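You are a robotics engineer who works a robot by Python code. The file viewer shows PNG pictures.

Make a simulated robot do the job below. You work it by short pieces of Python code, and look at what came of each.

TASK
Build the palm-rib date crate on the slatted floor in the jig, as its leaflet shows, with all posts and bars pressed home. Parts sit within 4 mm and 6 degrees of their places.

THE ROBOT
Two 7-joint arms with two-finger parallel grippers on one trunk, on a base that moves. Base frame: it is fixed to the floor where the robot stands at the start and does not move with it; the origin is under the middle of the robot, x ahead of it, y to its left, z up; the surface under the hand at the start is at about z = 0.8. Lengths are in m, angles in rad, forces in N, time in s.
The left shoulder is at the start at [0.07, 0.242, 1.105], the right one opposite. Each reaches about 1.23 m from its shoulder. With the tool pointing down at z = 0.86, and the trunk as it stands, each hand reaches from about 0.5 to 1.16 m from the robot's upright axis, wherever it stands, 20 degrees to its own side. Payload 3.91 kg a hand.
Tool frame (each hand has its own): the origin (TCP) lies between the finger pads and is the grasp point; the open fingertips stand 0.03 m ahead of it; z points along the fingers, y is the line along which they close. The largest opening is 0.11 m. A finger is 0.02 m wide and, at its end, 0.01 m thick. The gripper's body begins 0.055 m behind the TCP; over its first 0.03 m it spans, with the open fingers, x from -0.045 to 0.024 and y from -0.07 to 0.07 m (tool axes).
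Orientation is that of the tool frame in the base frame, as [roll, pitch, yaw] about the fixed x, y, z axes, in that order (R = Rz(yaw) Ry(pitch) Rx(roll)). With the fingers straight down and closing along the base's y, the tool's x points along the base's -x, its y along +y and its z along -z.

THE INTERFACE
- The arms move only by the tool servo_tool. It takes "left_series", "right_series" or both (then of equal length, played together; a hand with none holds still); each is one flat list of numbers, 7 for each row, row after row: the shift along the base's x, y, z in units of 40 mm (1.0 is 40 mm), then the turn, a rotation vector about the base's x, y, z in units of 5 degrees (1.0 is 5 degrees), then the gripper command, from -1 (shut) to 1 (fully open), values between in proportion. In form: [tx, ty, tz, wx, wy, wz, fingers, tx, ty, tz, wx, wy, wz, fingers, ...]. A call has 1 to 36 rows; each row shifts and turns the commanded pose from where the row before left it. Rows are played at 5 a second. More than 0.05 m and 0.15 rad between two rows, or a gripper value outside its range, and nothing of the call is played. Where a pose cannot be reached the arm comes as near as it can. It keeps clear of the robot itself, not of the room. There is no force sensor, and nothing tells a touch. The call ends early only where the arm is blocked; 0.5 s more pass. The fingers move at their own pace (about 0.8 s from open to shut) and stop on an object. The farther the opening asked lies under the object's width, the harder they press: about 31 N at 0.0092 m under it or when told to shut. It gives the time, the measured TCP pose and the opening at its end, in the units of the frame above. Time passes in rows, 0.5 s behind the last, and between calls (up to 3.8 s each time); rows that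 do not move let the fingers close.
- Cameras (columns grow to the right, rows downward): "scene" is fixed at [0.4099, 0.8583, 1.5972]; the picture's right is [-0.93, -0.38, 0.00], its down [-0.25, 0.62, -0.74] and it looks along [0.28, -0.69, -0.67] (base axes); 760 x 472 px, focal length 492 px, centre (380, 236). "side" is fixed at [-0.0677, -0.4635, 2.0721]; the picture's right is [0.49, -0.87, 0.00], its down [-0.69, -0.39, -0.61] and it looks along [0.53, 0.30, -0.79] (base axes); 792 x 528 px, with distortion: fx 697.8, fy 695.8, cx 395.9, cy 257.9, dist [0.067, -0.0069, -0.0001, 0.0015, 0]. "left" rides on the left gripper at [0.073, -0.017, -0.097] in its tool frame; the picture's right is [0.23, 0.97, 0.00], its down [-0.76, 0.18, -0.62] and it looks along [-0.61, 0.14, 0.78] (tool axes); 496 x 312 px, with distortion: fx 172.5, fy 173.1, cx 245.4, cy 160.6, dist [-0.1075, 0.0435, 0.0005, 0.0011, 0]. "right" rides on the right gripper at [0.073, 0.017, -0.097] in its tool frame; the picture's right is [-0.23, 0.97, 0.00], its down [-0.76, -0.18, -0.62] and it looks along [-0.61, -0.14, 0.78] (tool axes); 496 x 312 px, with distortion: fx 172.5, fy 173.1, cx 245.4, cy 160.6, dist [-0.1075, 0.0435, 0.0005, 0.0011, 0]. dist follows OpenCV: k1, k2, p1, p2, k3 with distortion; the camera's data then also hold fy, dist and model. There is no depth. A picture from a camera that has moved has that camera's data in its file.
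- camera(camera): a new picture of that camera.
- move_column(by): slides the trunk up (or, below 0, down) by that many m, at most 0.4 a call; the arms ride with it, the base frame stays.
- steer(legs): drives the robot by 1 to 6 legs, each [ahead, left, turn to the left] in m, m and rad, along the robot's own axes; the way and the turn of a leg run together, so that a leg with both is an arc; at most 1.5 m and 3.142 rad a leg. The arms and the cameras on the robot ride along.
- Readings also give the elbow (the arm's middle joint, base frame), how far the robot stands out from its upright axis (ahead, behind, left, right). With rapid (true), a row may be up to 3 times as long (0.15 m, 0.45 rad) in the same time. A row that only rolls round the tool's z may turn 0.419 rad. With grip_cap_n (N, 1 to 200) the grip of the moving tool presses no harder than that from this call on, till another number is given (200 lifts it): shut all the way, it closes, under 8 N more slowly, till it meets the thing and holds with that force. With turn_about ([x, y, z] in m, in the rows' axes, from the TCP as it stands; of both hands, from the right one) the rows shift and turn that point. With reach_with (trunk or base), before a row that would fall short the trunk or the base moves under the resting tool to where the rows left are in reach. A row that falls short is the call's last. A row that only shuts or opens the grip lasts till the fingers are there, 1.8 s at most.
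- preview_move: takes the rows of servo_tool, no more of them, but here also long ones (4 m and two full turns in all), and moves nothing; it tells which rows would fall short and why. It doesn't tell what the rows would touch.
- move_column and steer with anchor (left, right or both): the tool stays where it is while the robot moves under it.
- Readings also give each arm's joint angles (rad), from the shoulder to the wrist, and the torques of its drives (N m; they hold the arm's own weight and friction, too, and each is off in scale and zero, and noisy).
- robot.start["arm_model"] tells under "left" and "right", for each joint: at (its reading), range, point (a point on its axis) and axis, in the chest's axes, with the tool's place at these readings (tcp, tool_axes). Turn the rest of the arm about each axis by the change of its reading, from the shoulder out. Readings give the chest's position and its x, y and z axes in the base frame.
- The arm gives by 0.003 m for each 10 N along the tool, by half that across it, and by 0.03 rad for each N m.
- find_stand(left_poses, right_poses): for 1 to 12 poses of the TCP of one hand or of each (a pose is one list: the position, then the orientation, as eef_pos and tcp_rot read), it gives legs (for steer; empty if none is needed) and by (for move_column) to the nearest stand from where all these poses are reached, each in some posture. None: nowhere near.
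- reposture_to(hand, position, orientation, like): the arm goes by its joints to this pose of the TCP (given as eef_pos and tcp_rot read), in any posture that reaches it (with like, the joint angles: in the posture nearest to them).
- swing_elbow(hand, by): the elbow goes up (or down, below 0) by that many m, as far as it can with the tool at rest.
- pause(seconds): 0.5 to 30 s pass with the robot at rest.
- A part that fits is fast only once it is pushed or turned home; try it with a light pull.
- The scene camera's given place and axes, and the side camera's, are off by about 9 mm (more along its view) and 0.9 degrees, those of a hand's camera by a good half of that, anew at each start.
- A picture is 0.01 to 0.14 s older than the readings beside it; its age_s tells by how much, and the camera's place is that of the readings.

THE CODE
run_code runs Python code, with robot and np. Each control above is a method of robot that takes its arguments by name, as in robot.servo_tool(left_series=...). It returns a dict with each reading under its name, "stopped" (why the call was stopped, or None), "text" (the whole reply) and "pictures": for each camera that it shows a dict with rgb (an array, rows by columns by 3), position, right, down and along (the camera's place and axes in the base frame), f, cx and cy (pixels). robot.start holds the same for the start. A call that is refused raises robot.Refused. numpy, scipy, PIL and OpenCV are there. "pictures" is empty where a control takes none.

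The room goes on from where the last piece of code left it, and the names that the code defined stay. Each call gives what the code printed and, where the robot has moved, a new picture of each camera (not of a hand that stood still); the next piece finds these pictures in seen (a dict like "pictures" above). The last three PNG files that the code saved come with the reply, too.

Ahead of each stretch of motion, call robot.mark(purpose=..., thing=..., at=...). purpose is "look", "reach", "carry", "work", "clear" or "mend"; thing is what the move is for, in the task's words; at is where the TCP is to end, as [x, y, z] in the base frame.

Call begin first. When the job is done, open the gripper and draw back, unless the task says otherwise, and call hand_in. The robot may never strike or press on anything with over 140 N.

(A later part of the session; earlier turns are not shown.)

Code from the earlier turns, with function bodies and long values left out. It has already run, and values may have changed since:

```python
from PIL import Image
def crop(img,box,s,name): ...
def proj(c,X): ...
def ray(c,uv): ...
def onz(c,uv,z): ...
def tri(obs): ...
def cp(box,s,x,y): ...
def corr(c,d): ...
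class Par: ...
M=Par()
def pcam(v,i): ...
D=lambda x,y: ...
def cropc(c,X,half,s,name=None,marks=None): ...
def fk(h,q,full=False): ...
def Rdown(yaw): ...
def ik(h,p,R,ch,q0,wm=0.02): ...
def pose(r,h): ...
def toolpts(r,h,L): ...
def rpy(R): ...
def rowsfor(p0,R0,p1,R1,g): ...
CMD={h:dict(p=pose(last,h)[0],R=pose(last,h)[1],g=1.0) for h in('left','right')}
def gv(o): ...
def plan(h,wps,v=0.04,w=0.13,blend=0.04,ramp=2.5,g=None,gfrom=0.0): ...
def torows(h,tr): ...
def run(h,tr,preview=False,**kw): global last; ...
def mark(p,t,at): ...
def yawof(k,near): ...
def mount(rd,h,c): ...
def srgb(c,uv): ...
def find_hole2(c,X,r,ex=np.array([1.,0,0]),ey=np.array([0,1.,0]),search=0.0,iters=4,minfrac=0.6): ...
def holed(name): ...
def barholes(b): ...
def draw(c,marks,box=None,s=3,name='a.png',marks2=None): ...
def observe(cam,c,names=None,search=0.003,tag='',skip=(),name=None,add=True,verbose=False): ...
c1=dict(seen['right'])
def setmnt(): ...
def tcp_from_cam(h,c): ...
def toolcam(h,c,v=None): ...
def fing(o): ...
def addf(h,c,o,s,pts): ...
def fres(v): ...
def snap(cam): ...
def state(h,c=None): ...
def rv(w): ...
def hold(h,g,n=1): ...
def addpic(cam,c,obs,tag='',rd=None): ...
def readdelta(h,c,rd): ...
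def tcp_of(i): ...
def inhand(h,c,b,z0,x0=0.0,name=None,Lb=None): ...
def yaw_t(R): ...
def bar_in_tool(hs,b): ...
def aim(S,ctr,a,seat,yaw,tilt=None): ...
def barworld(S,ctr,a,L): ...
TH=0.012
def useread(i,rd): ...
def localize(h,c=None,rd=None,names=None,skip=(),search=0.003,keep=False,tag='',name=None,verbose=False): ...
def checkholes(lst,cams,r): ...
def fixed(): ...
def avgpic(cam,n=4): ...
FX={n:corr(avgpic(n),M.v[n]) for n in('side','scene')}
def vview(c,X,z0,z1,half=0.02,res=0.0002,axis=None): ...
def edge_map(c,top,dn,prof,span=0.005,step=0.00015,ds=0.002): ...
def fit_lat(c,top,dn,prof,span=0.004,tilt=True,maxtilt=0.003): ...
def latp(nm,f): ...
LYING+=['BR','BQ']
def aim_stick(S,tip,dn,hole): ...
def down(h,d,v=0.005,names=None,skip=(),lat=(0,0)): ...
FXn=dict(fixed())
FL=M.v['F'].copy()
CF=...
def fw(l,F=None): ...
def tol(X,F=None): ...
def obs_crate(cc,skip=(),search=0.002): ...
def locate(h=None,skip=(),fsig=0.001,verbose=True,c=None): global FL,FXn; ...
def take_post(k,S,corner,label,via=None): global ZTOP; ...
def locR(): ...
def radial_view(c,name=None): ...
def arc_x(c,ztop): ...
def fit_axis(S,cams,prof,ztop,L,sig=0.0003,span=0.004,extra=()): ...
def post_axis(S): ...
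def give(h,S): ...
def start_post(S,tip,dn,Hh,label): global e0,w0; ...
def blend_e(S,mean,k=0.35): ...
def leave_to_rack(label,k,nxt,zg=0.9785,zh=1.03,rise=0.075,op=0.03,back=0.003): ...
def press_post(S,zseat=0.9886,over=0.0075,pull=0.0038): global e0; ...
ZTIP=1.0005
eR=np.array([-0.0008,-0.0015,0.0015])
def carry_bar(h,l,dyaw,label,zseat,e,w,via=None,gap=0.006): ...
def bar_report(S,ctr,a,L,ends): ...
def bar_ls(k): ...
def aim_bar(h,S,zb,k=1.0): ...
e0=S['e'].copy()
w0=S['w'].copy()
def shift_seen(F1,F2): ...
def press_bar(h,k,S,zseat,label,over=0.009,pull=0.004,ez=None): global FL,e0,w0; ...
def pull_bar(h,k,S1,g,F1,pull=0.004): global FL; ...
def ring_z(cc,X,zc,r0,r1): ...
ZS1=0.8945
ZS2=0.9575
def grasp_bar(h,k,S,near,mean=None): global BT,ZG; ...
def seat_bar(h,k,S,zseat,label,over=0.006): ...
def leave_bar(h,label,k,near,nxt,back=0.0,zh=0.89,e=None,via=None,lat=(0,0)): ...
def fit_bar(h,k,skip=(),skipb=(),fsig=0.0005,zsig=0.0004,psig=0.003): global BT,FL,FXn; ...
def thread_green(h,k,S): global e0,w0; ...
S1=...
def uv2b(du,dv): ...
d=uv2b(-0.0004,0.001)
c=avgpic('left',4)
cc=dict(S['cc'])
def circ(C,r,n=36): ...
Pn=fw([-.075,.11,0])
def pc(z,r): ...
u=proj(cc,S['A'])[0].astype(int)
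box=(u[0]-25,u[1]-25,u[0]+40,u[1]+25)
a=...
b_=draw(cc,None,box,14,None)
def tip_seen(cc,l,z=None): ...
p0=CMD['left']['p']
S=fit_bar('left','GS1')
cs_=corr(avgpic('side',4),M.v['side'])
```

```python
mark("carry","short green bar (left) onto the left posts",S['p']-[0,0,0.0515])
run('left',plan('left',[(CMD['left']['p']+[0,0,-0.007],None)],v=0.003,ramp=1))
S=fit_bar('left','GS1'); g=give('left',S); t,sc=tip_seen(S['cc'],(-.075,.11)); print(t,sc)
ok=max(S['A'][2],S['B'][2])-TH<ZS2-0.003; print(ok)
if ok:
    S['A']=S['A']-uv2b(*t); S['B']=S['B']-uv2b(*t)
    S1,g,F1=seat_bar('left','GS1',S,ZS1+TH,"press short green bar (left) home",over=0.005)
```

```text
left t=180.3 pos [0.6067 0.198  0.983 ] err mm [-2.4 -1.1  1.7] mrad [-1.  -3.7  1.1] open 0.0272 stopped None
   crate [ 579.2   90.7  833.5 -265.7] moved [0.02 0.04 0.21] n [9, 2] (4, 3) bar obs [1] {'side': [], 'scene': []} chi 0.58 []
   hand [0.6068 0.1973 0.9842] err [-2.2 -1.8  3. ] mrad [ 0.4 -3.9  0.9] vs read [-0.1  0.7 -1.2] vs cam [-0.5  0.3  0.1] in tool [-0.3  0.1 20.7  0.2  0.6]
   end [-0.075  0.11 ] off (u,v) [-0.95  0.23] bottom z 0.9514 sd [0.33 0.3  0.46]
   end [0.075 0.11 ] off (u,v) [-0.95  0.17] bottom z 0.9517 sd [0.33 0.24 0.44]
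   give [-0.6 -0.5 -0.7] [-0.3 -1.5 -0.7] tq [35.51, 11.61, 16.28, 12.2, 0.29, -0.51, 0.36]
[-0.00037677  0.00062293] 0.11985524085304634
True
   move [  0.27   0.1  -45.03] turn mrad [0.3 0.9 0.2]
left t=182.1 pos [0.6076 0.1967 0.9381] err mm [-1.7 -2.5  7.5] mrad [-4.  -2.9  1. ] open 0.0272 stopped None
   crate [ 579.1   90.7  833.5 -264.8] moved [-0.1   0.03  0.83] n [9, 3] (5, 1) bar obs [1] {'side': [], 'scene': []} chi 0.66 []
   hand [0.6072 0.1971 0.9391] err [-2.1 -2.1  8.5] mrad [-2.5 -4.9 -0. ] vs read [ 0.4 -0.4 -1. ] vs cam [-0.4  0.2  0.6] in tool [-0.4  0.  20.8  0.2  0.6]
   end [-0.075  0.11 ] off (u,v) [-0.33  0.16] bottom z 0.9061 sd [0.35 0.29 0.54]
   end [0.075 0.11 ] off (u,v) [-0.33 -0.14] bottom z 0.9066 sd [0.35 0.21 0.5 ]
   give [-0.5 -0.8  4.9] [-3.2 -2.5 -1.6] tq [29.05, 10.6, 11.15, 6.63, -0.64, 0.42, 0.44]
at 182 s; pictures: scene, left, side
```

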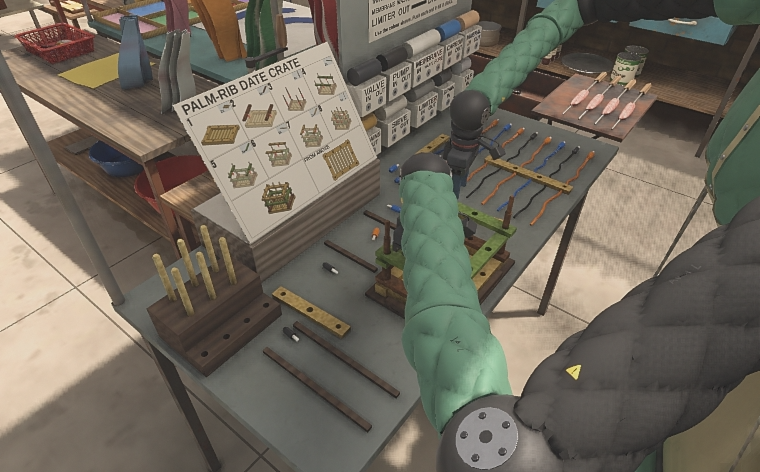

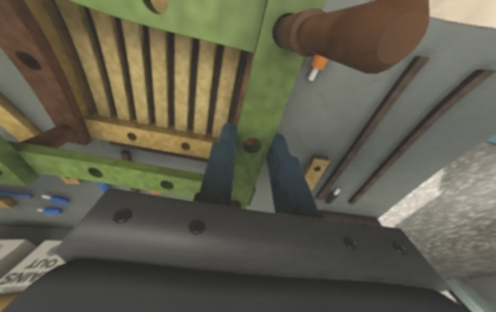

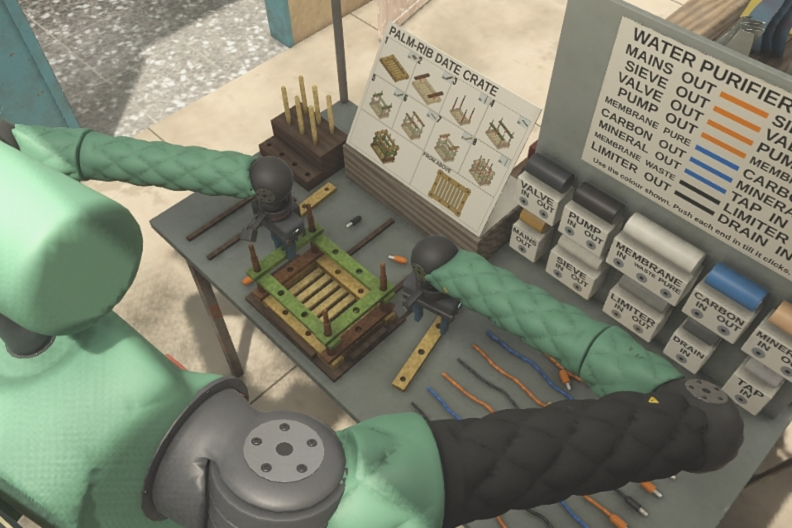

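```python
b=M.v['YS1']
SL=leave_bar('left',"short green bar (left)",'YS1',-15,"short yellow bar (left)",back=-0.0045,zh=0.89,e=np.array([-0.0018,-0.0012,0.0025]),via=[(np.array([b[0]-0.02,b[1]-0.01,1.05]),Rdown(yawof('YS1',-15)))])
CF['Gl']=(np.array([0,.11,ZS1+2*TH-FL[2]]),0.0139,0.0005)
locate()
b=M.v['YL1']; mark("reach","long yellow bar 1",(b[0],b[1],b[2]+0.0215))
S=localize('right')
Sg=grasp_bar('right','YL1',S,-15,mean=(-0.0012,-0.0017))
p0=CMD['right']['p']; zh=ZTIP+0.006+TH+ZG
carry_bar('right',(.075,0),-90,"long yellow bar 1 onto the far posts",ZS2,np.array([-0.0008,-0.0012,0.001]),np.array([-0.005,-0.001,0.004]),via=[(np.r_[p0[:2],zh+0.03],None)])
S=fit_bar('right','YL1')
```

```text
left t=183.0 pos [0.6076 0.1965 0.9373] err mm [-1.7 -2.7  2.2] mrad [-3.4 -1.   1. ] open 0.0481 stopped None
16 rows: every row is in reach
left t=186.6 pos [0.8011 0.2928 0.8888] err mm [-2.6 -2.3  1.3] mrad [ 0.6 -0.1  0.9] open 0.0481 stopped None
   loc 3 pts rms 0.05 [0.8018 0.293  0.8898] err [-1.9 -2.1  2.3] mrad [ 1.7 -2.3  0.3] vs read [-0.7 -0.2 -1. ] vs cam [-0.8 -1.3 -0.4]
   crate [ 579.1   90.7  833.5 -264.4] moved [ 0.02 -0.02  0.42] n [8, 9]  chi 0.62
      side {'F1f': [0.0, 0.1], 'F2f': [0.0, -0.0], 'BR1': [-0.1, -0.2], 'BQ1': [0.1, -0.1], 'Gf1': [0.1, -0.1], 'Gf2': [0.3, -0.0], 'Gn2': [0.1, 0.1], 'Gr': [-0.1, -0.3]}
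      scene {'F1n': [0.0, 0.0], 'F1f': [0.0, 0.1], 'BR1': [0.0, 0.3], 'BQ1': [0.1, -0.0], 'Gf1': [-0.2, 0.0], 'Gf2': [-0.2, 0.1], 'Gn1': [-0.6, -0.2], 'Gn2': [-0.2, 0.0], 'Gr': [-0.0, 0.3]}
   loc 4 pts rms 0.04 [ 0.6209 -0.1474  0.8995] err [-1.6 -2.8  1. ] mrad [ 1.2 -3.5 -0.7] vs read [-0.1  0.9 -1. ] vs cam [-1.7 -0.1  0.3]
right t=188.4 pos [ 0.6219 -0.1459  0.8331] err mm [-1.3 -2.   1.2] mrad [ 1.4 -3.5 -2.1] open 0.0483 stopped None
   loc 2 pts rms 0.04 [ 0.6223 -0.1463  0.833 ] err [-0.8 -2.3  1.1] mrad [ 1.9 -4.5 -1.2] vs read [-0.4  0.4  0.1] vs cam [ 0.2  0.7 -0.4]
   to target [ 0.6 -0.1  0.1]
right t=189.4 pos [ 0.6222 -0.1459  0.8335] err mm [-1.  -2.   1.6] mrad [ 1.4 -1.5 -2.1] open 0.027 stopped None
25 rows: every row is in reach
right t=194.6 pos [0.6515 0.0719 1.0417] err mm [-0.8 -0.4  2.6] mrad [-6.9 -4.2  0.6] open 0.027 stopped None
   crate [ 579.1   90.7  833.5 -264.8] moved [-0.02 -0.01 -0.43] n [8, 9] (4, 0) bar obs [1, 2] {'side': [2, 3], 'scene': [0, 1]} chi 0.77 []
   hand [0.6514 0.0711 1.0422] err [-0.9 -1.2  3.1] mrad [-6.4 -5.5  3.6] vs read [ 0.1  0.8 -0.5] vs cam [-1.6 -0.2 -1.2] in tool [ 0.4 -0.2 21.5  0.1  1.4]
   end [0.075 0.11 ] off (u,v) [-0.14  0.4 ] bottom z 1.0085 sd [0.27 0.21 0.3 ]
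   end [ 0.075 -0.11 ] off (u,v) [-0.17  0.4 ] bottom z 1.0089 sd [0.27 0.21 0.37]
at 195 s; pictures: scene, right, left, side
```

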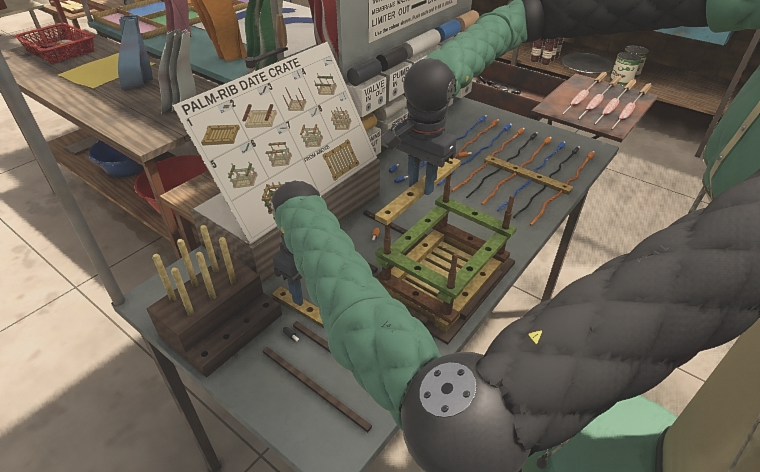

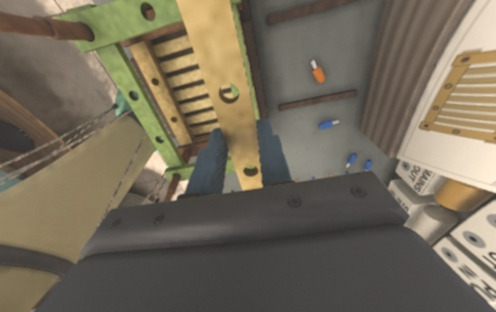

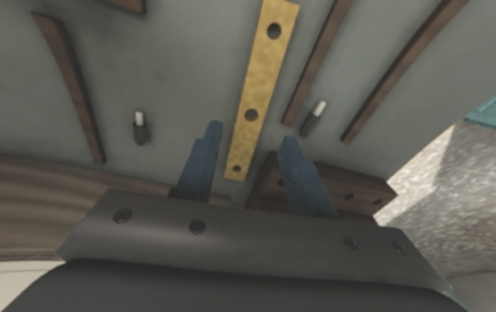

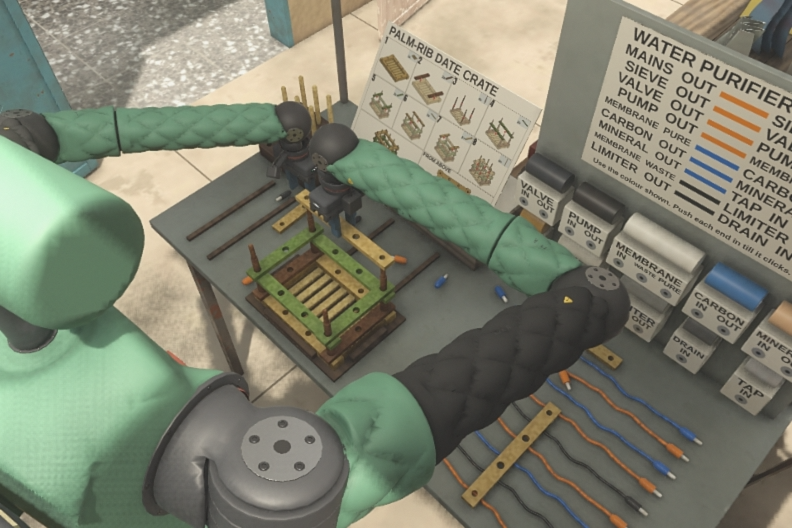

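```python
def thread_yellow(h,k,S):
    global e0,w0
    e0=S['e'].copy(); w0=S['w'].copy()
    q,Q=aim_bar(h,S,ZTIP-0.007,k=0.55); p0=CMD[h]['p']
    run(h,plan(h,[(np.r_[q[:2],p0[2]-0.003],Q,0.003),(q,None,0.003)],blend=0.001,ramp=1))
    S=fit_bar(h,k); g=give(h,S)
    ok=max(S['A'][2],S['B'][2])-TH<ZTIP-0.004 and abs(S['A'][2]-S['B'][2])<0.003
    print('   passed' if ok else '   CAUGHT')
    return S,ok
S,ok=thread_yellow('right','YL1',S)
if ok:
    e0[2]=0.0018
    S1,g,F1=seat_bar('right','YL1',S,ZS2,"press long yellow bar 1 home",over=0.008)
    pull_bar('right','YL1',S1,g,F1,pull=0.003)
    S2=fit_bar('right','YL1',fsig=0.001)
```

```text
move [  0.05  -0.26 -15.19] turn mrad [1.5 2.3 0.1]
right t=196.3 pos [0.651  0.0713 1.0259] err mm [-1.4 -0.8  2. ] mrad [-8.5  1.  -0.4] open 0.027 stopped None
   crate [ 579.1   90.7  833.5 -264.3] moved [-0.01 -0.01  0.52] n [8, 9] (4, 0) bar obs [1, 2] {'side': [2], 'scene': [1]} chi 0.58 []
   hand [0.6515 0.0709 1.0255] err [-0.9 -1.1  1.7] mrad [-7.8 -0.1  0.9] vs read [-0.5  0.4  0.4] vs cam [-0.7  0.2 -1.8] in tool [ 0.5 -0.1 21.4  0.3  1.7]
   end [0.075 0.11 ] off (u,v) [0.24 0.24] bottom z 0.9917 sd [0.3  0.22 0.39]
   end [ 0.075 -0.11 ] off (u,v) [-0.52  0.24] bottom z 0.9925 sd [0.28 0.22 0.38]
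   give [ 0.   0.  -1.5] [-1.4  5.4 -2.7] tq [45.3, 0.53, 24.93, 1.76, -0.22, -0.54, 0.05]
   passed
   move [ 2.000e-02 -1.200e-01 -3.461e+01] turn mrad [ 1.2 -1.4  1.4]
right t=198.1 pos [0.652  0.0717 0.9917] err mm [-0.4 -0.2 10.6] mrad [-8.5 -1.  -3.8] open 0.027 stopped None
   crate [ 579.1   90.7  833.5 -264.7] moved [-0.04  0.04 -0.39] n [8, 9] (3, 0) bar obs [1, 2] {'side': [2], 'scene': [1]} chi 0.67 []
   hand [0.6517 0.0712 0.9906] err [-0.7 -0.7  9.5] mrad [-9.6 -1.8 -1.7] vs read [0.3 0.5 1.1] vs cam [-0.5  0.8 -0.3] in tool [ 0.6 -0.1 21.4  0.4  2.4]
   end [0.075 0.11 ] off (u,v) [0.53 0.69] bottom z 0.9567 sd [0.3  0.22 0.41]
   end [ 0.075 -0.11 ] off (u,v) [-0.42  0.69] bottom z 0.9577 sd [0.28 0.22 0.39]
   give [0.2 0.5 7.7] [-3.2  3.7 -5.3] tq [33.54, 2.85, 14.06, -1.68, 0.07, -0.83, -0.16]
right t=199.2 pos [0.651  0.0722 0.994 ] err mm [-1.4  0.3  2.2] mrad [-7.7  1.9 -2.8] open 0.027 stopped None
   crate shift seen side {'F1f': [0.0, -0.0], 'F2f': [0.0, -0.0], 'BR1': [0.0, -0.3], 'BQ1': [-0.0, -0.0], 'Gf1': [-0.2, 0.1], 'Gn2': [-0.0, 0.0], 'Gr': [-0.0, 0.0]}
   crate shift seen scene {'F1n': [0.0, 0.0], 'F1f': [0.3, -0.0], 'BR1': [0.1, 0.1], 'BQ1': [0.1, -0.1], 'Gf1': [0.0, -0.0], 'Gf2': [0.0, 0.1], 'Gn1': [-0.1, 0.1], 'Gn2': [-0.0, -0.0], 'Gr': [0.1, -0.0]}
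   crate 3D shift {'F1f': [0.2, -0.0, -0.1], 'BR1': [0.1, -0.2, -0.3], 'BQ1': [0.0, -0.0, 0.0], 'Gf1': [-0.1, 0.1, 0.0], 'Gn2': [-0.0, -0.0, 0.0], 'Gr': [0.0, 0.0, 0.0]}
   hand rose about 3.4 mm; tq [43.97, 1.79, 22.77, -0.01, -0.22, -0.26, -0.15]
   crate [ 579.1   90.7  833.5 -264.4] moved [ 0.04 -0.    0.28] n [7, 9] (2, 0) bar obs [1, 2] {'side': [2], 'scene': [1]} chi 0.56 []
   hand [0.6517 0.0709 0.9927] err [-0.7 -1.1  0.9] mrad [-8.7  1.2 -2.3] vs read [-0.7  1.3  1.3] vs cam [ 0.3 -1.4  1.4] in tool [ 0.5 -0.1 21.4  0.6  3.5]
   end [0.075 0.11 ] off (u,v) [0.69 0.29] bottom z 0.9587 sd [0.3  0.22 0.4 ]
   end [ 0.075 -0.11 ] off (u,v) [-0.49  0.3 ] bottom z 0.9599 sd [0.28 0.22 0.4 ]
at 199 s; pictures: scene, right, side
```

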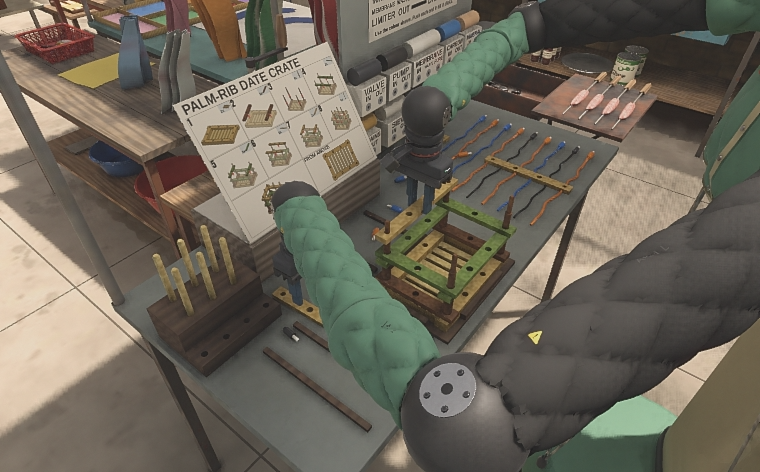

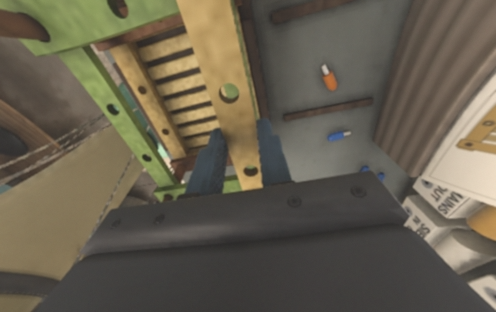

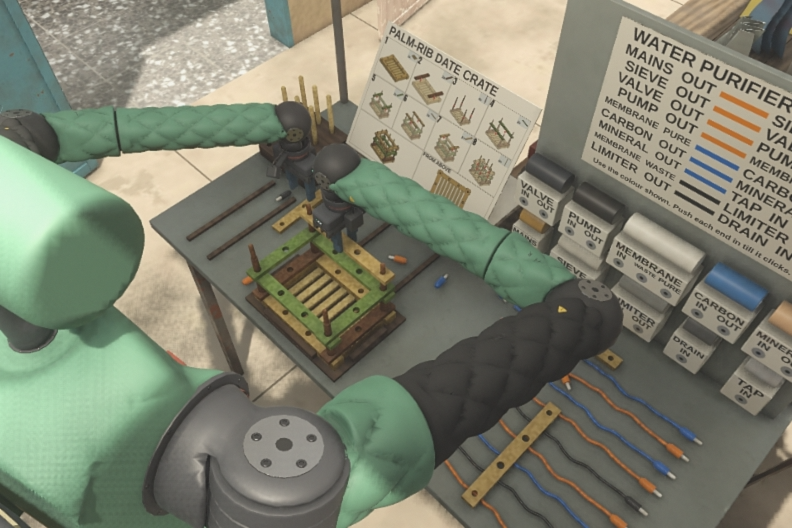

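```python
S=leave_bar('right',"long yellow bar 1",'YL2',-15,"long yellow bar 2",back=0.0028)
CF['Yf1']=(np.array([.075,-.037,ZS2+TH-FL[2]]),0.0139,0.0005); CF['Yf2']=(np.array([.075,.037,ZS2+TH-FL[2]]),0.0139,0.0005)
locate()
Sg=grasp_bar('right','YL2',S,-15,mean=(-0.0012,-0.0019))
carry_bar('right',(-.075,0),-90,"long yellow bar 2 onto the near posts",ZS2,np.array([-0.0005,-0.0015,0.0014]),np.array([-0.005,-0.001,0.002]))
S=fit_bar('right','YL2')
```

```text
right t=200.2 pos [0.6515 0.0705 0.9912] err mm [-0.9 -1.4  2.2] mrad [-10.3   3.6  -1.8] open 0.0478 stopped None
20 rows: every row is in reach
right t=205.2 pos [ 0.484  -0.3945  0.8904] err mm [ 0.9 -0.7  1.9] mrad [ 4.4 -1.2 -8.8] open 0.0478 stopped None
   loc 3 pts rms 0.04 [ 0.4825 -0.3969  0.8903] err [-0.6 -3.1  1.8] mrad [ 2.7 -1.9 -8.6] vs read [1.5 2.4 0.1] vs cam [ 1.   0.6 -0. ]
   crate [ 579.    90.7  833.5 -264.6] moved [-0.07 -0.   -0.22] n [10, 11]  chi 0.85
      side {'F1f': [0.1, 0.2], 'F2f': [0.1, 0.0], 'BR1': [-0.1, 0.0], 'BQ1': [0.2, -0.0], 'Gf1': [0.5, -0.1], 'Gf2': [0.4, 0.0], 'Gn2': [0.1, 0.2], 'Gr': [0.0, -0.3], 'Yf1': [-0.5, -0.1], 'Yf2': [-0.8, -0.1]}
      scene {'F1n': [0.1, -0.1], 'F1f': [-0.1, 0.0], 'BR1': [0.0, 0.1], 'BQ1': [0.1, -0.0], 'Gf1': [-0.0, -0.0], 'Gf2': [-0.1, 0.0], 'Gn1': [-0.5, -0.2], 'Gn2': [-0.1, -0.0], 'Gr': [0.1, 0.3], 'Yf1': [-0.9, 0.3], 'Yf2': [-1.0, 0.3]}
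right t=206.8 pos [ 0.4825 -0.3907  0.8342] err mm [-0.7  2.1  3. ] mrad [-2.7 -4.2 -3.8] open 0.0478 stopped None
   loc 2 pts rms 0.03 [ 0.4817 -0.3927  0.8336] err [-1.4  0.1  2.4] mrad [-1.7 -3.5 -3.8] vs read [0.8 2.  0.6] vs cam [-0.7 -0.7  0.8]
   to target [-0.6  2.6  0.6]
right t=207.8 pos [ 0.4828 -0.3909  0.8342] err mm [-0.4  1.9  3. ] mrad [ 2.7 -0.5 -4.8] open 0.0269 stopped None
24 rows: every row is in reach
right t=213.7 pos [0.5048 0.1099 1.0421] err mm [-2.3 -2.   2.9] mrad [-2.  -1.2 -1.2] open 0.0269 stopped None
   crate [ 579.    90.7  833.5 -264.2] moved [ 0.02 -0.04  0.48] n [7, 8] (6, 2) bar obs [1, 2] {'side': [2, 3], 'scene': [0, 1]} chi 0.89 []
   hand [0.5056 0.1104 1.0415] err [-1.5 -1.4  2.4] mrad [-4.4 -0.8 -1. ] vs read [-0.8 -0.5  0.6] vs cam [-1.2 -0.5 -0.8] in tool [-1.5  0.1 21.8  0.4  2.1]
   end [-0.075  0.11 ] off (u,v) [-0.53 -1.56] bottom z 1.0075 sd [0.22 0.2  0.29]
   end [-0.075 -0.11 ] off (u,v) [-1.38 -1.56] bottom z 1.0079 sd [0.24 0.2  0.36]
at 214 s; pictures: scene, right, side
```

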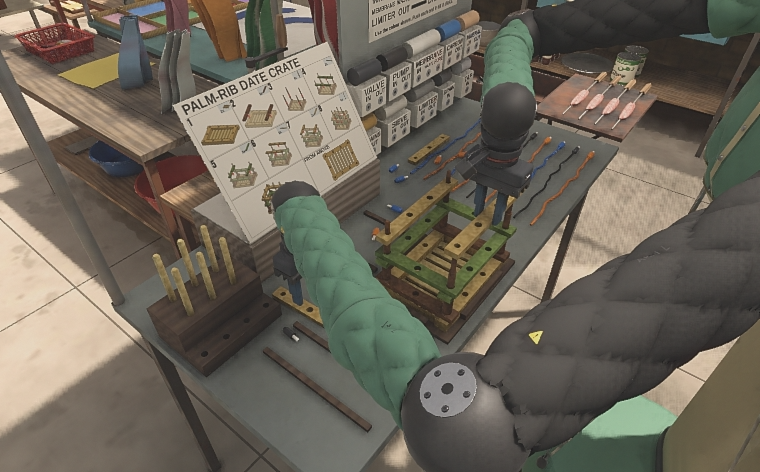

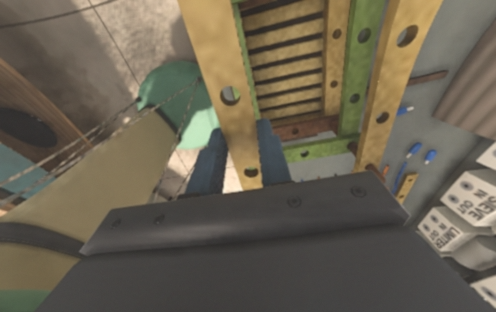

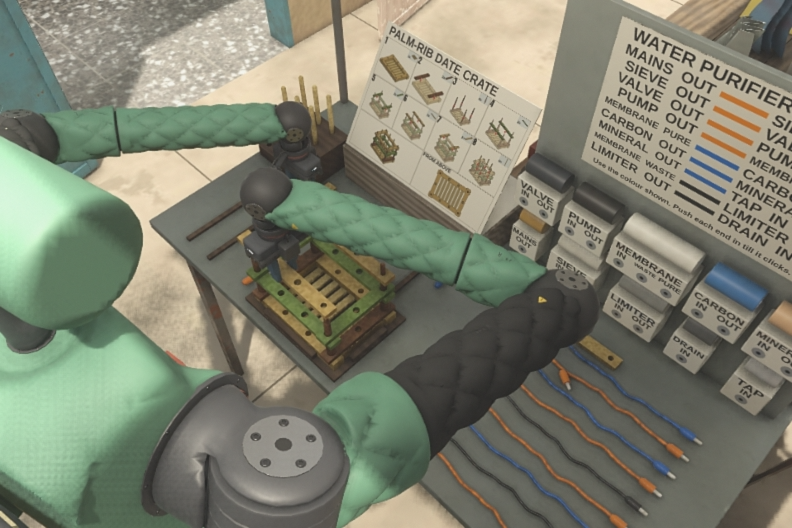

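```python
CF['Yf1']=(CF['Yf1'][0]+[-.0006,0,0],0.0139,0.0004); CF['Yf2']=(CF['Yf2'][0]+[-.0007,0,0],0.0139,0.0004)
def thread_yellow(h,k,S,gain=0.8):
    global e0,w0
    e0=S['e'].copy(); w0=S['w'].copy()
    q,Q=aim_bar(h,S,ZTIP-0.007,k=gain); p0=CMD[h]['p']
    run(h,plan(h,[(np.r_[q[:2],p0[2]-0.0025],Q,0.002),(q,None,0.003)],blend=0.001,ramp=1))
    S=fit_bar(h,k); g=give(h,S)
    ok=max(S['A'][2],S['B'][2])-TH<ZTIP-0.004 and abs(S['A'][2]-S['B'][2])<0.003
    print('   passed' if ok else '   CAUGHT')
    return S,ok
S,ok=thread_yellow('right','YL2',S)
if ok:
    e0[2]=0.0018
    S1,g,F1=seat_bar('right','YL2',S,ZS2,"press long yellow bar 2 home",over=0.005)
# purifier boxes behind the last short yellow bar
cd=FXn['side']; cs=FX['scene']
print(M.v['YS2'], 'u of YS2',M.v['YS2'][:2]@[np.cos(FL[3]),np.sin(FL[3])])
crop(seen['side']['rgb'],(480,130,792,440),3.5,'a.png') if False else None
```

```text
move [  1.05   0.99 -14.2 ] turn mrad [ 1.1 -0.6  3.1]
right t=215.3 pos [0.5065 0.1125 1.0268] err mm [-1.7 -0.3  1.8] mrad [-3.1 -0.6 -4.2] open 0.0269 stopped None
   crate [ 579.1   90.7  833.5 -264. ] moved [ 0.02 -0.01  0.13] n [7, 8] (6, 1) bar obs [1, 2] {'side': [2, 3], 'scene': [0, 1]} chi 0.71 []
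   hand [0.5072 0.1114 1.0269] err [-1.  -1.5  2. ] mrad [-5.8 -0.9 -4. ] vs read [-0.7  1.1 -0.1] vs cam [-1.5 -0.3 -0.2] in tool [-1.4  0.  21.7  1.5  1.6]
   end [-0.075  0.11 ] off (u,v) [ 0.77 -0.18] bottom z 0.9931 sd [0.21 0.18 0.26]
   end [-0.075 -0.11 ] off (u,v) [-0.32 -0.17] bottom z 0.9934 sd [0.2  0.18 0.28]
   give [ 0.5 -0.  -0.4] [-1.4 -0.1 -3. ] tq [40.63, 1.64, 22.96, 0.63, -0.23, -0.52, -0.22]
   passed
   move [ -0.07   0.09 -35.74] turn mrad [0.5 0.  2. ]
right t=217.0 pos [0.5074 0.1132 0.9909] err mm [-0.7  0.3  6.5] mrad [-5.5 -0.1 -6.2] open 0.0269 stopped None
   crate [ 579.    90.7  833.5 -263.8] moved [-0.04  0.05  0.24] n [4, 8] (5, 1) bar obs [1, 2] {'side': [2], 'scene': [1]} chi 0.80 []
   hand [0.5069 0.1116 0.991 ] err [-1.2 -1.4  6.6] mrad [-9.4 -1.9 -6.2] vs read [ 0.5  1.6 -0.1] vs cam [1.  1.2 0.6] in tool [-1.4  0.  21.6  2.   3. ]
   end [-0.075  0.11 ] off (u,v) [ 0.68 -0.08] bottom z 0.9568 sd [0.25 0.21 0.4 ]
   end [-0.075 -0.11 ] off (u,v) [-0.64 -0.08] bottom z 0.9579 sd [0.23 0.21 0.35]
   give [0.3 0.1 4.8] [-5.  -1.1 -5.2] tq [34.36, 1.79, 18.37, 1.05, -0.24, -0.72, 0.09]
[ 0.78121927 -0.41397241  0.8117472   1.3144556 ] u of YS2 0.8621385624357893
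at 217 s; pictures: scene, right, side
```

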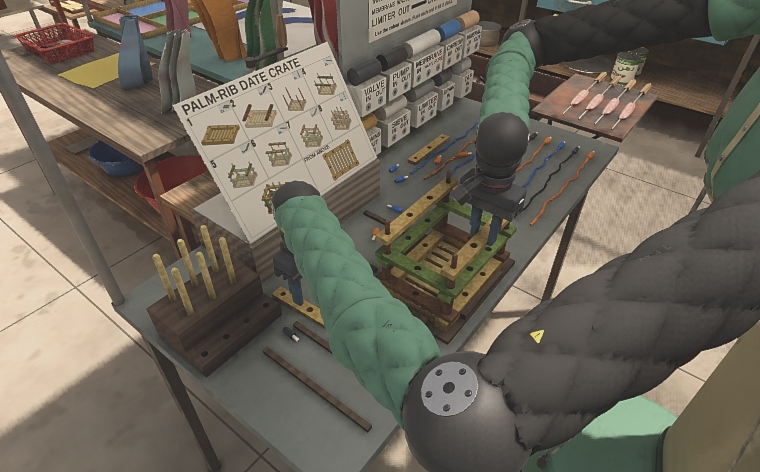

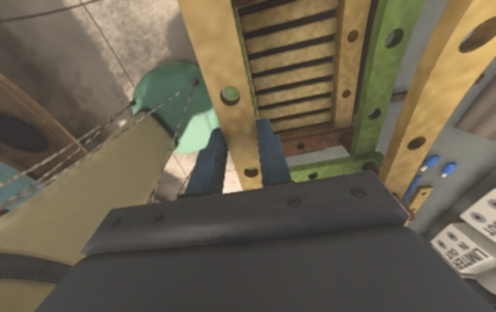

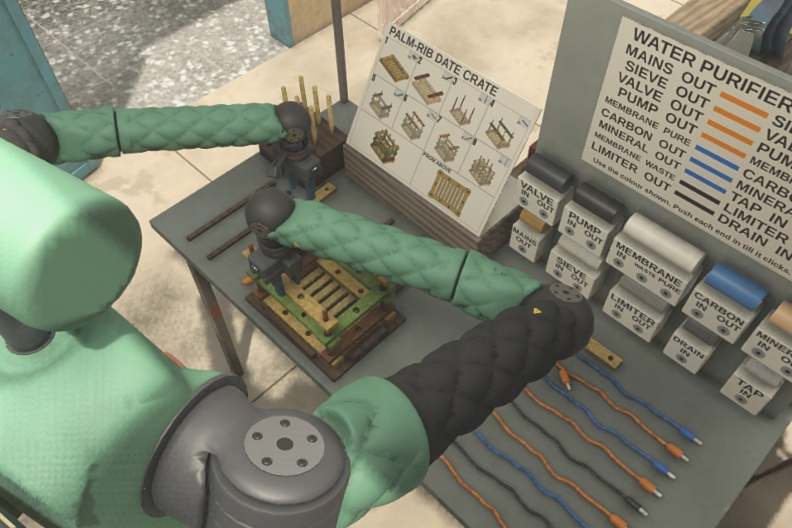

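```python
sa=corr(avgpic('side',3),M.v['side']); sb=corr(avgpic('scene',3),M.v['scene'])
crop(sa['rgb'],(500,130,792,430),4,'a.png'); crop(sb['rgb'],(340,0,500,170),7,'b.png')
```

```text
at 217 s; pictures: a.png, b.png
```

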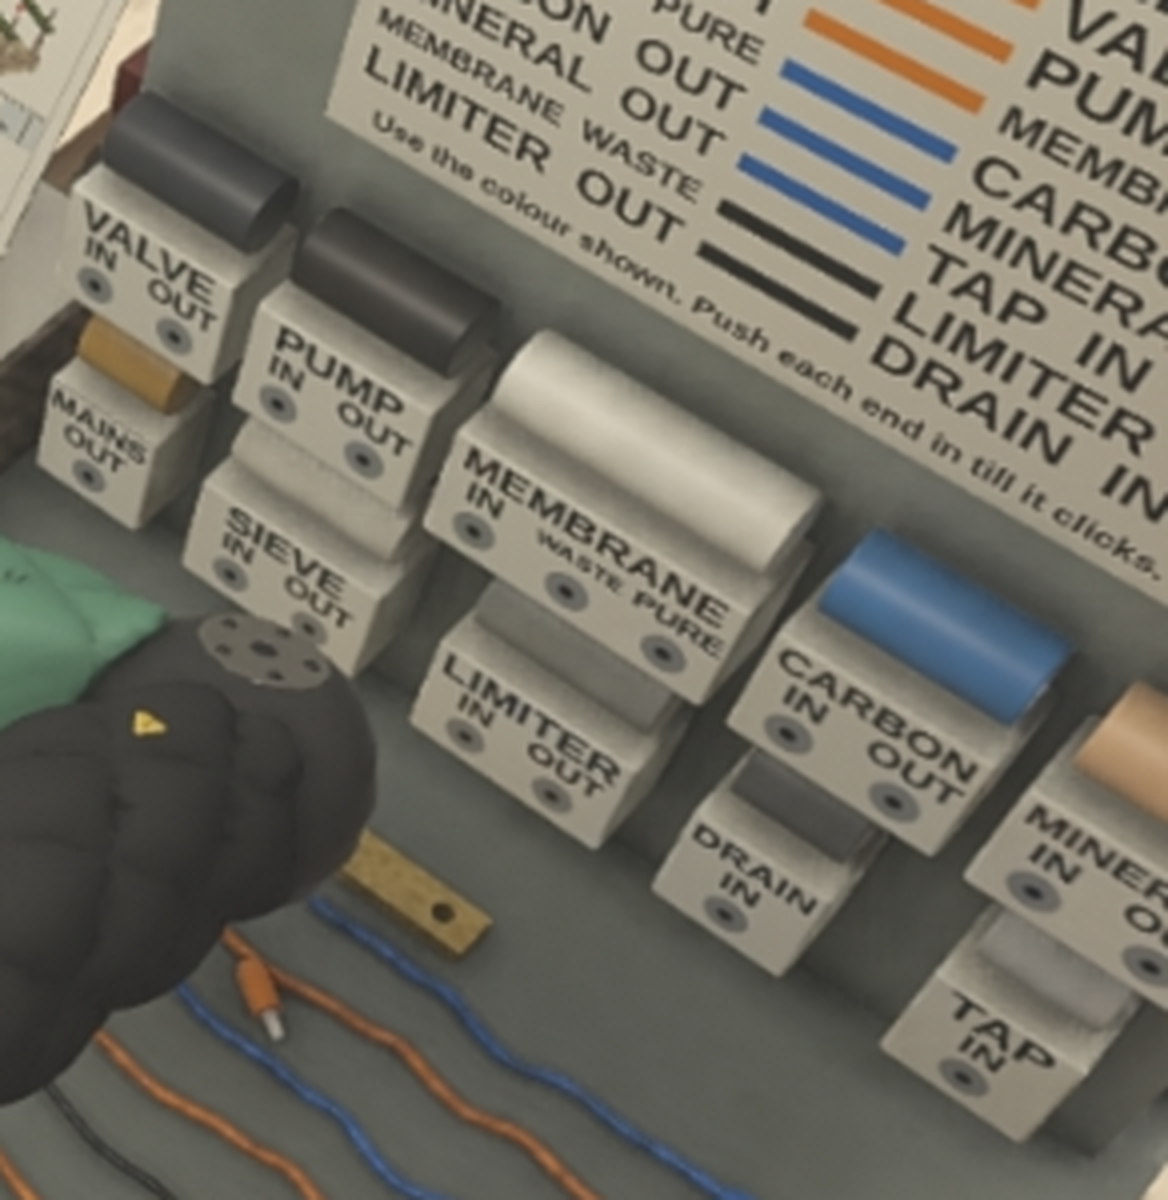

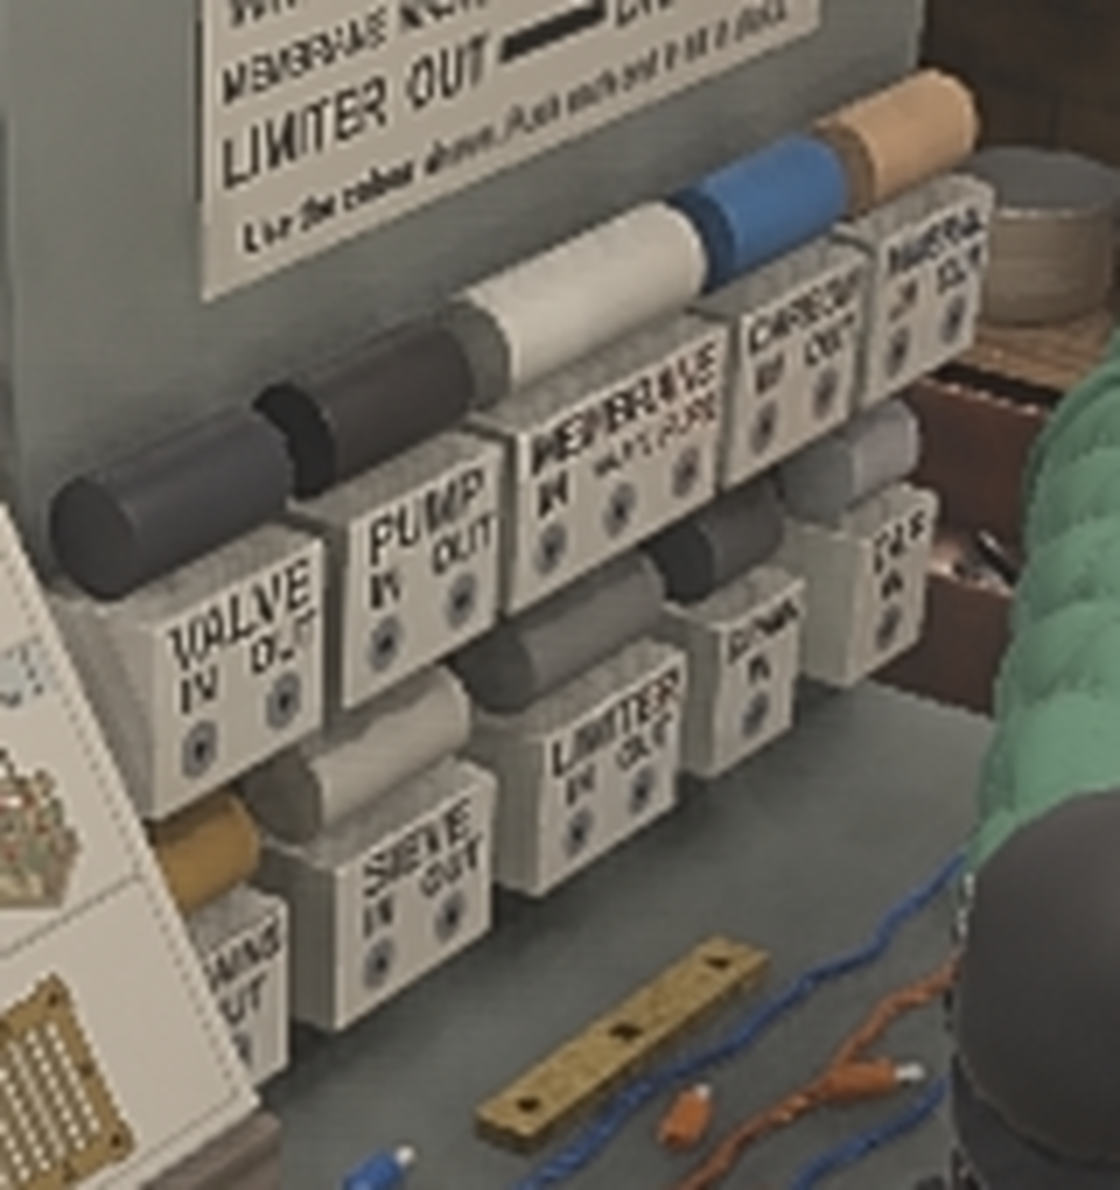

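```python
U=np.array([np.cos(FL[3]),np.sin(FL[3]),0]); V=np.array([-np.sin(FL[3]),np.cos(FL[3]),0])
for nm,a_,b_ in(('membrane in',(473,528),(551,548)),('membrane pure',(662,652),(686,470)),('limiter in',(465,735),(580,833)),('sieve in',(229,573),(378,963)),('pump out',(362,458),(461,598))):
    X,e=tri([(sa,cp((500,130),4,*a_)),(sb,cp((340,0),7,*b_))]); print(nm,np.round(X,3),'u %.3f v %.3f'%(X@U,X@V),e)
print('YS2 u,v',M.v['YS2'][:3]@U,M.v['YS2'][:3]@V)
```

```text
membrane in [ 0.834 -0.428  1.016] u 0.917 v -0.195 [array([-0.1,  0.3]), array([-0.1, -0.1])]
membrane pure [ 0.808 -0.524  1.016] u 0.916 v -0.296 [array([ 0., -0.]), array([0., 0.])]
limiter in [ 0.824 -0.462  0.875] u 0.916 v -0.231 [array([-0.1,  0.2]), array([-0.1, -0.1])]
sieve in [ 0.862 -0.321  0.875] u 0.916 v -0.085 [array([ 0. , -0.1]), array([0., 0.])]
pump out [ 0.85  -0.368  1.016] u 0.916 v -0.133 [array([ 0., -0.]), array([0., 0.])]
YS2 u,v 0.8621385624357893 -0.1959433542579463
at 217 s; pictures: none, as the robot has not moved
```

```python
tc=toolcam('right',c1)
for uv in((278/2.5,523/2.5),(932/2.5,428/2.5),(203/2.5,632/2.5),(1022/2.5,543/2.5)):
    d=ray(tc,uv)[0]; t=(0.024-tc['position'][0])/d[0]; print(np.round(tc['position']+t*d,4))
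cd0=pcam(M.v,3); 
for nm,p_ in(('plug back',(900,297)),('plug tip',(1000,337)),('plug2 back',(1008,447)),('plug2 tip',(1047,547))):
    X=onz(cd0,cp((360,280),5,*p_),0.807)[0]; print(nm,np.round(X,3),'u %.3f v %.3f'%(X@U,X@V))
```

```text
[ 0.024  -0.0526 -0.0573]
[ 0.024   0.0546 -0.0579]
[ 0.024  -0.0517 -0.0759]
[ 0.024   0.054  -0.0759]
plug back [ 0.736 -0.346  0.807] u 0.800 v -0.142
plug tip [ 0.738 -0.389  0.807] u 0.814 v -0.183
plug2 back [ 0.692 -0.41   0.807] u 0.775 v -0.216
plug2 tip [ 0.657 -0.44   0.807] u 0.749 v -0.253
at 217 s; pictures: none, as the robot has not moved
```

```python
h='right'; b=M.v['YS2']; G2=np.array([b[0],b[1],0])-0.015*U-0.007*V
p0=CMD[h]['p']+[0,0,0.0042]
mark("clear","long yellow bar 2",np.r_[p0[:2],1.06])
run(h,[(p0,CMD[h]['R'],-1.0)]*2+[(p0,CMD[h]['R'],gv(0.048))])
mark("reach","short yellow bar (right)",G2+[0,0,b[2]+0.0215])
Rt=Rdown(yawof('YS2',-105))
tr=plan(h,[(np.r_[p0[:2],1.07],None,0.03),(G2-0.10*U+0.06*V+[0,0,1.05],Rt),(G2-0.012*U+[0,0,0.93],Rt),(G2+[0,0,0.885]-eR,None,0.02)],blend=0.035,g=gv(0.066),gfrom=0.3)
assert run(h,tr,preview=True)
run(h,tr)
S=localize(h,name='a.png'); print('u of tcp %.4f'%(S['p']@U))
CF['Yn1']=(np.array([-.075,-.037,ZS2+TH-FL[2]]),0.0139,0.0005); CF['Yn2']=(np.array([-.075,.037,ZS2+TH-FL[2]]),0.0139,0.0005)
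locate()
```

```text
right t=218.2 pos [0.5068 0.1131 0.9906] err mm [-1.3  0.2  2. ] mrad [-8.6 -0.3 -7.2] open 0.048 stopped None
24 rows: every row is in reach
right t=224.0 pos [ 0.7638 -0.4151  0.8865] err mm [-1.9  0.2  3. ] mrad [-2.8  1.3 -0.5] open 0.0661 stopped None
   loc 3 pts rms 0.05 [ 0.7632 -0.4186  0.8856] err [-2.5 -3.3  2.1] mrad [-4.9  1.4  0.1] vs read [0.6 3.5 0.9] vs cam [0.1 1.3 0.7]
u of tcp 0.8460
   crate [ 579.1   90.7  833.5 -264.3] moved [ 0.07 -0.04 -0.51] n [11, 12]  chi 0.63
      side {'F1f': [0.1, 0.2], 'F2f': [0.0, -0.0], 'BR1': [-0.1, -0.1], 'BQ1': [0.3, 0.1], 'Gf1': [0.3, -0.1], 'Gf2': [0.4, -0.0], 'Gr': [-0.1, -0.3], 'Yf1': [0.1, -0.1], 'Yf2': [-0.1, -0.1], 'Yn1': [0.0, -0.1], 'Yn2': [0.3, -0.0]}
      scene {'F1n': [0.0, 0.0], 'F1f': [-0.1, 0.2], 'BQ1': [0.0, 0.1], 'Gf1': [-0.1, 0.0], 'Gf2': [-0.0, 0.2], 'Gn1': [-0.3, -0.2], 'Gn2': [-0.4, -0.1], 'Gr': [-0.0, 0.3], 'Yf1': [-0.4, 0.3], 'Yf2': [-0.3, 0.3], 'Yn1': [-0.4, 0.0], 'Yn2': [0.1, 0.2]}
at 224 s; pictures: scene, right, side, a.png
```

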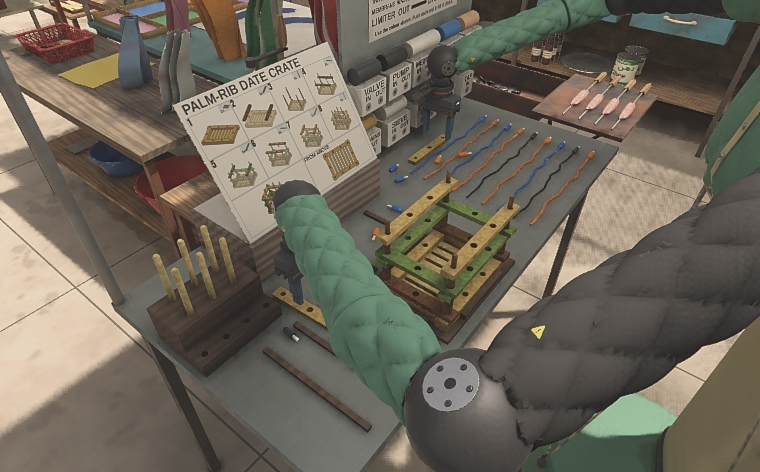

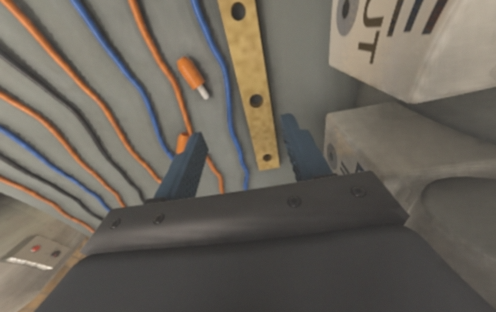

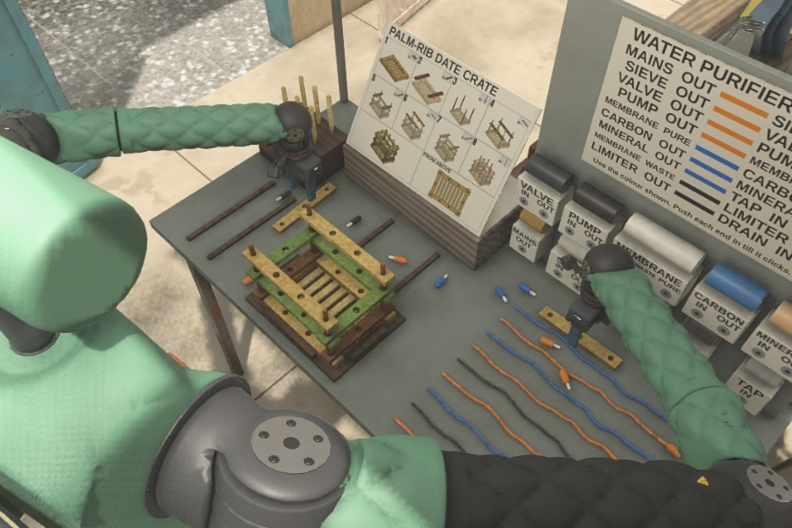

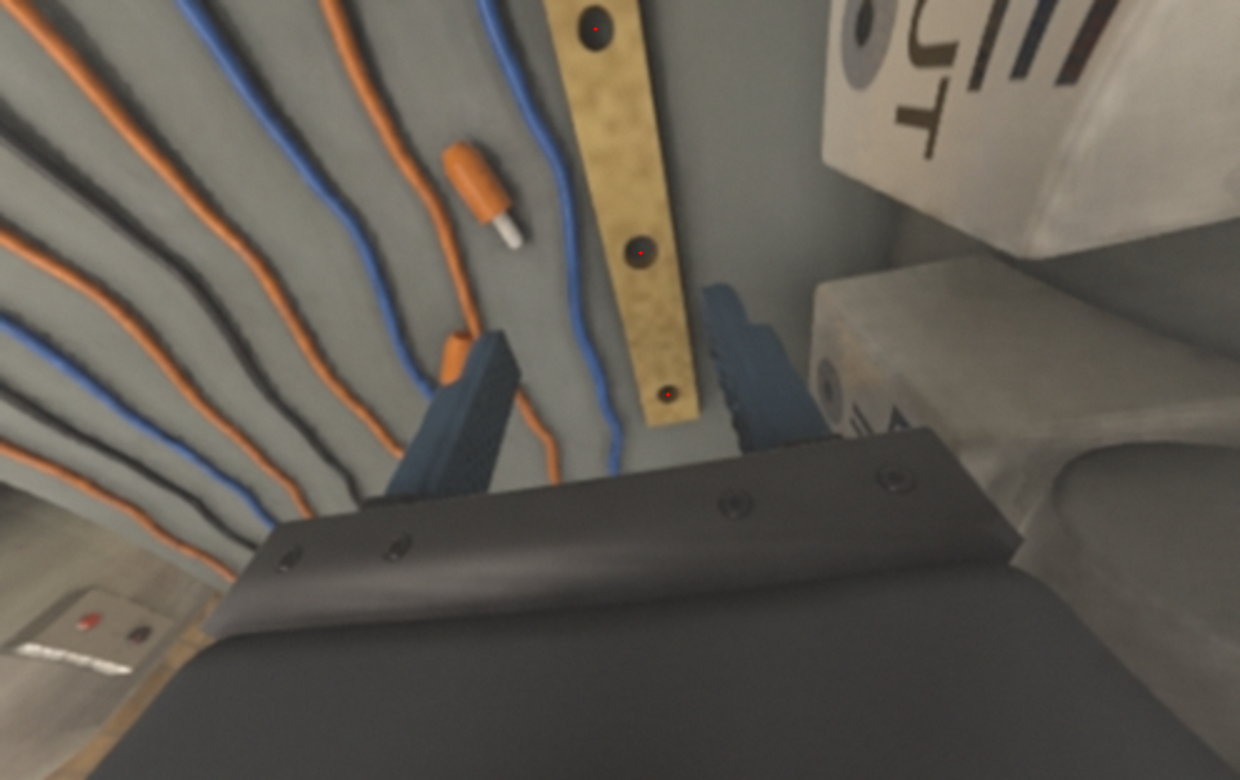

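```python
tgt=G2+[0,0,b[2]+0.0215]+0.0005*U
Sb=blend_e(S,(-0.0018,-0.002),0.4)
run(h,plan(h,[(tgt-Sb['e'],rv(-S['w']*.7)@Rt)],v=0.018))
S=localize(h); print('to target',np.round((S['p']-tgt)*1000,1),'bar in tool',np.round(S['R'].T@(b[:3]-S['p'])*1000,1))
ZG=S['p'][2]-b[2]; xo=(S['R'].T@(b[:3]-S['p']))[0]
assert np.abs(S['p']-tgt).max()<0.003
run(h,hold(h,-1.0)); LYING.remove('YS2')
c=snap(h); tc,hs=inhand(h,c,'YS2',ZG,x0=xo)
```

```text
right t=225.5 pos [ 0.767  -0.4126  0.8339] err mm [-0.6  1.6  2.7] mrad [-6.2  2.3 -0.4] open 0.0661 stopped None
   loc 1 pts rms 0.02 [ 0.7659 -0.4151  0.8347] err [-1.6 -0.9  3.5] mrad [-6.9  1.7 -0.8] vs read [ 1.1  2.5 -0.8] vs cam [ 0.4 -0.1 -0.9]
to target [0.6 1.8 1.4] bar in tool [ 5.1 14.5 22.9]
right t=226.6 pos [ 0.768  -0.4148  0.8344] err mm [ 0.4 -0.6  3.2] mrad [-3.5  4.7 -3.4] open 0.0272 stopped None
   inhand YS2_0 (array([80.01,  0.34, 22.94]), 'd 11.9 rms 0.13 n 48 con 0.58')
   inhand YS2_1 (array([ 4.55, -0.14, 22.94]), 'd 14.3 rms 0.12 n 48 con 0.22')
at 227 s; pictures: scene, right, side
```

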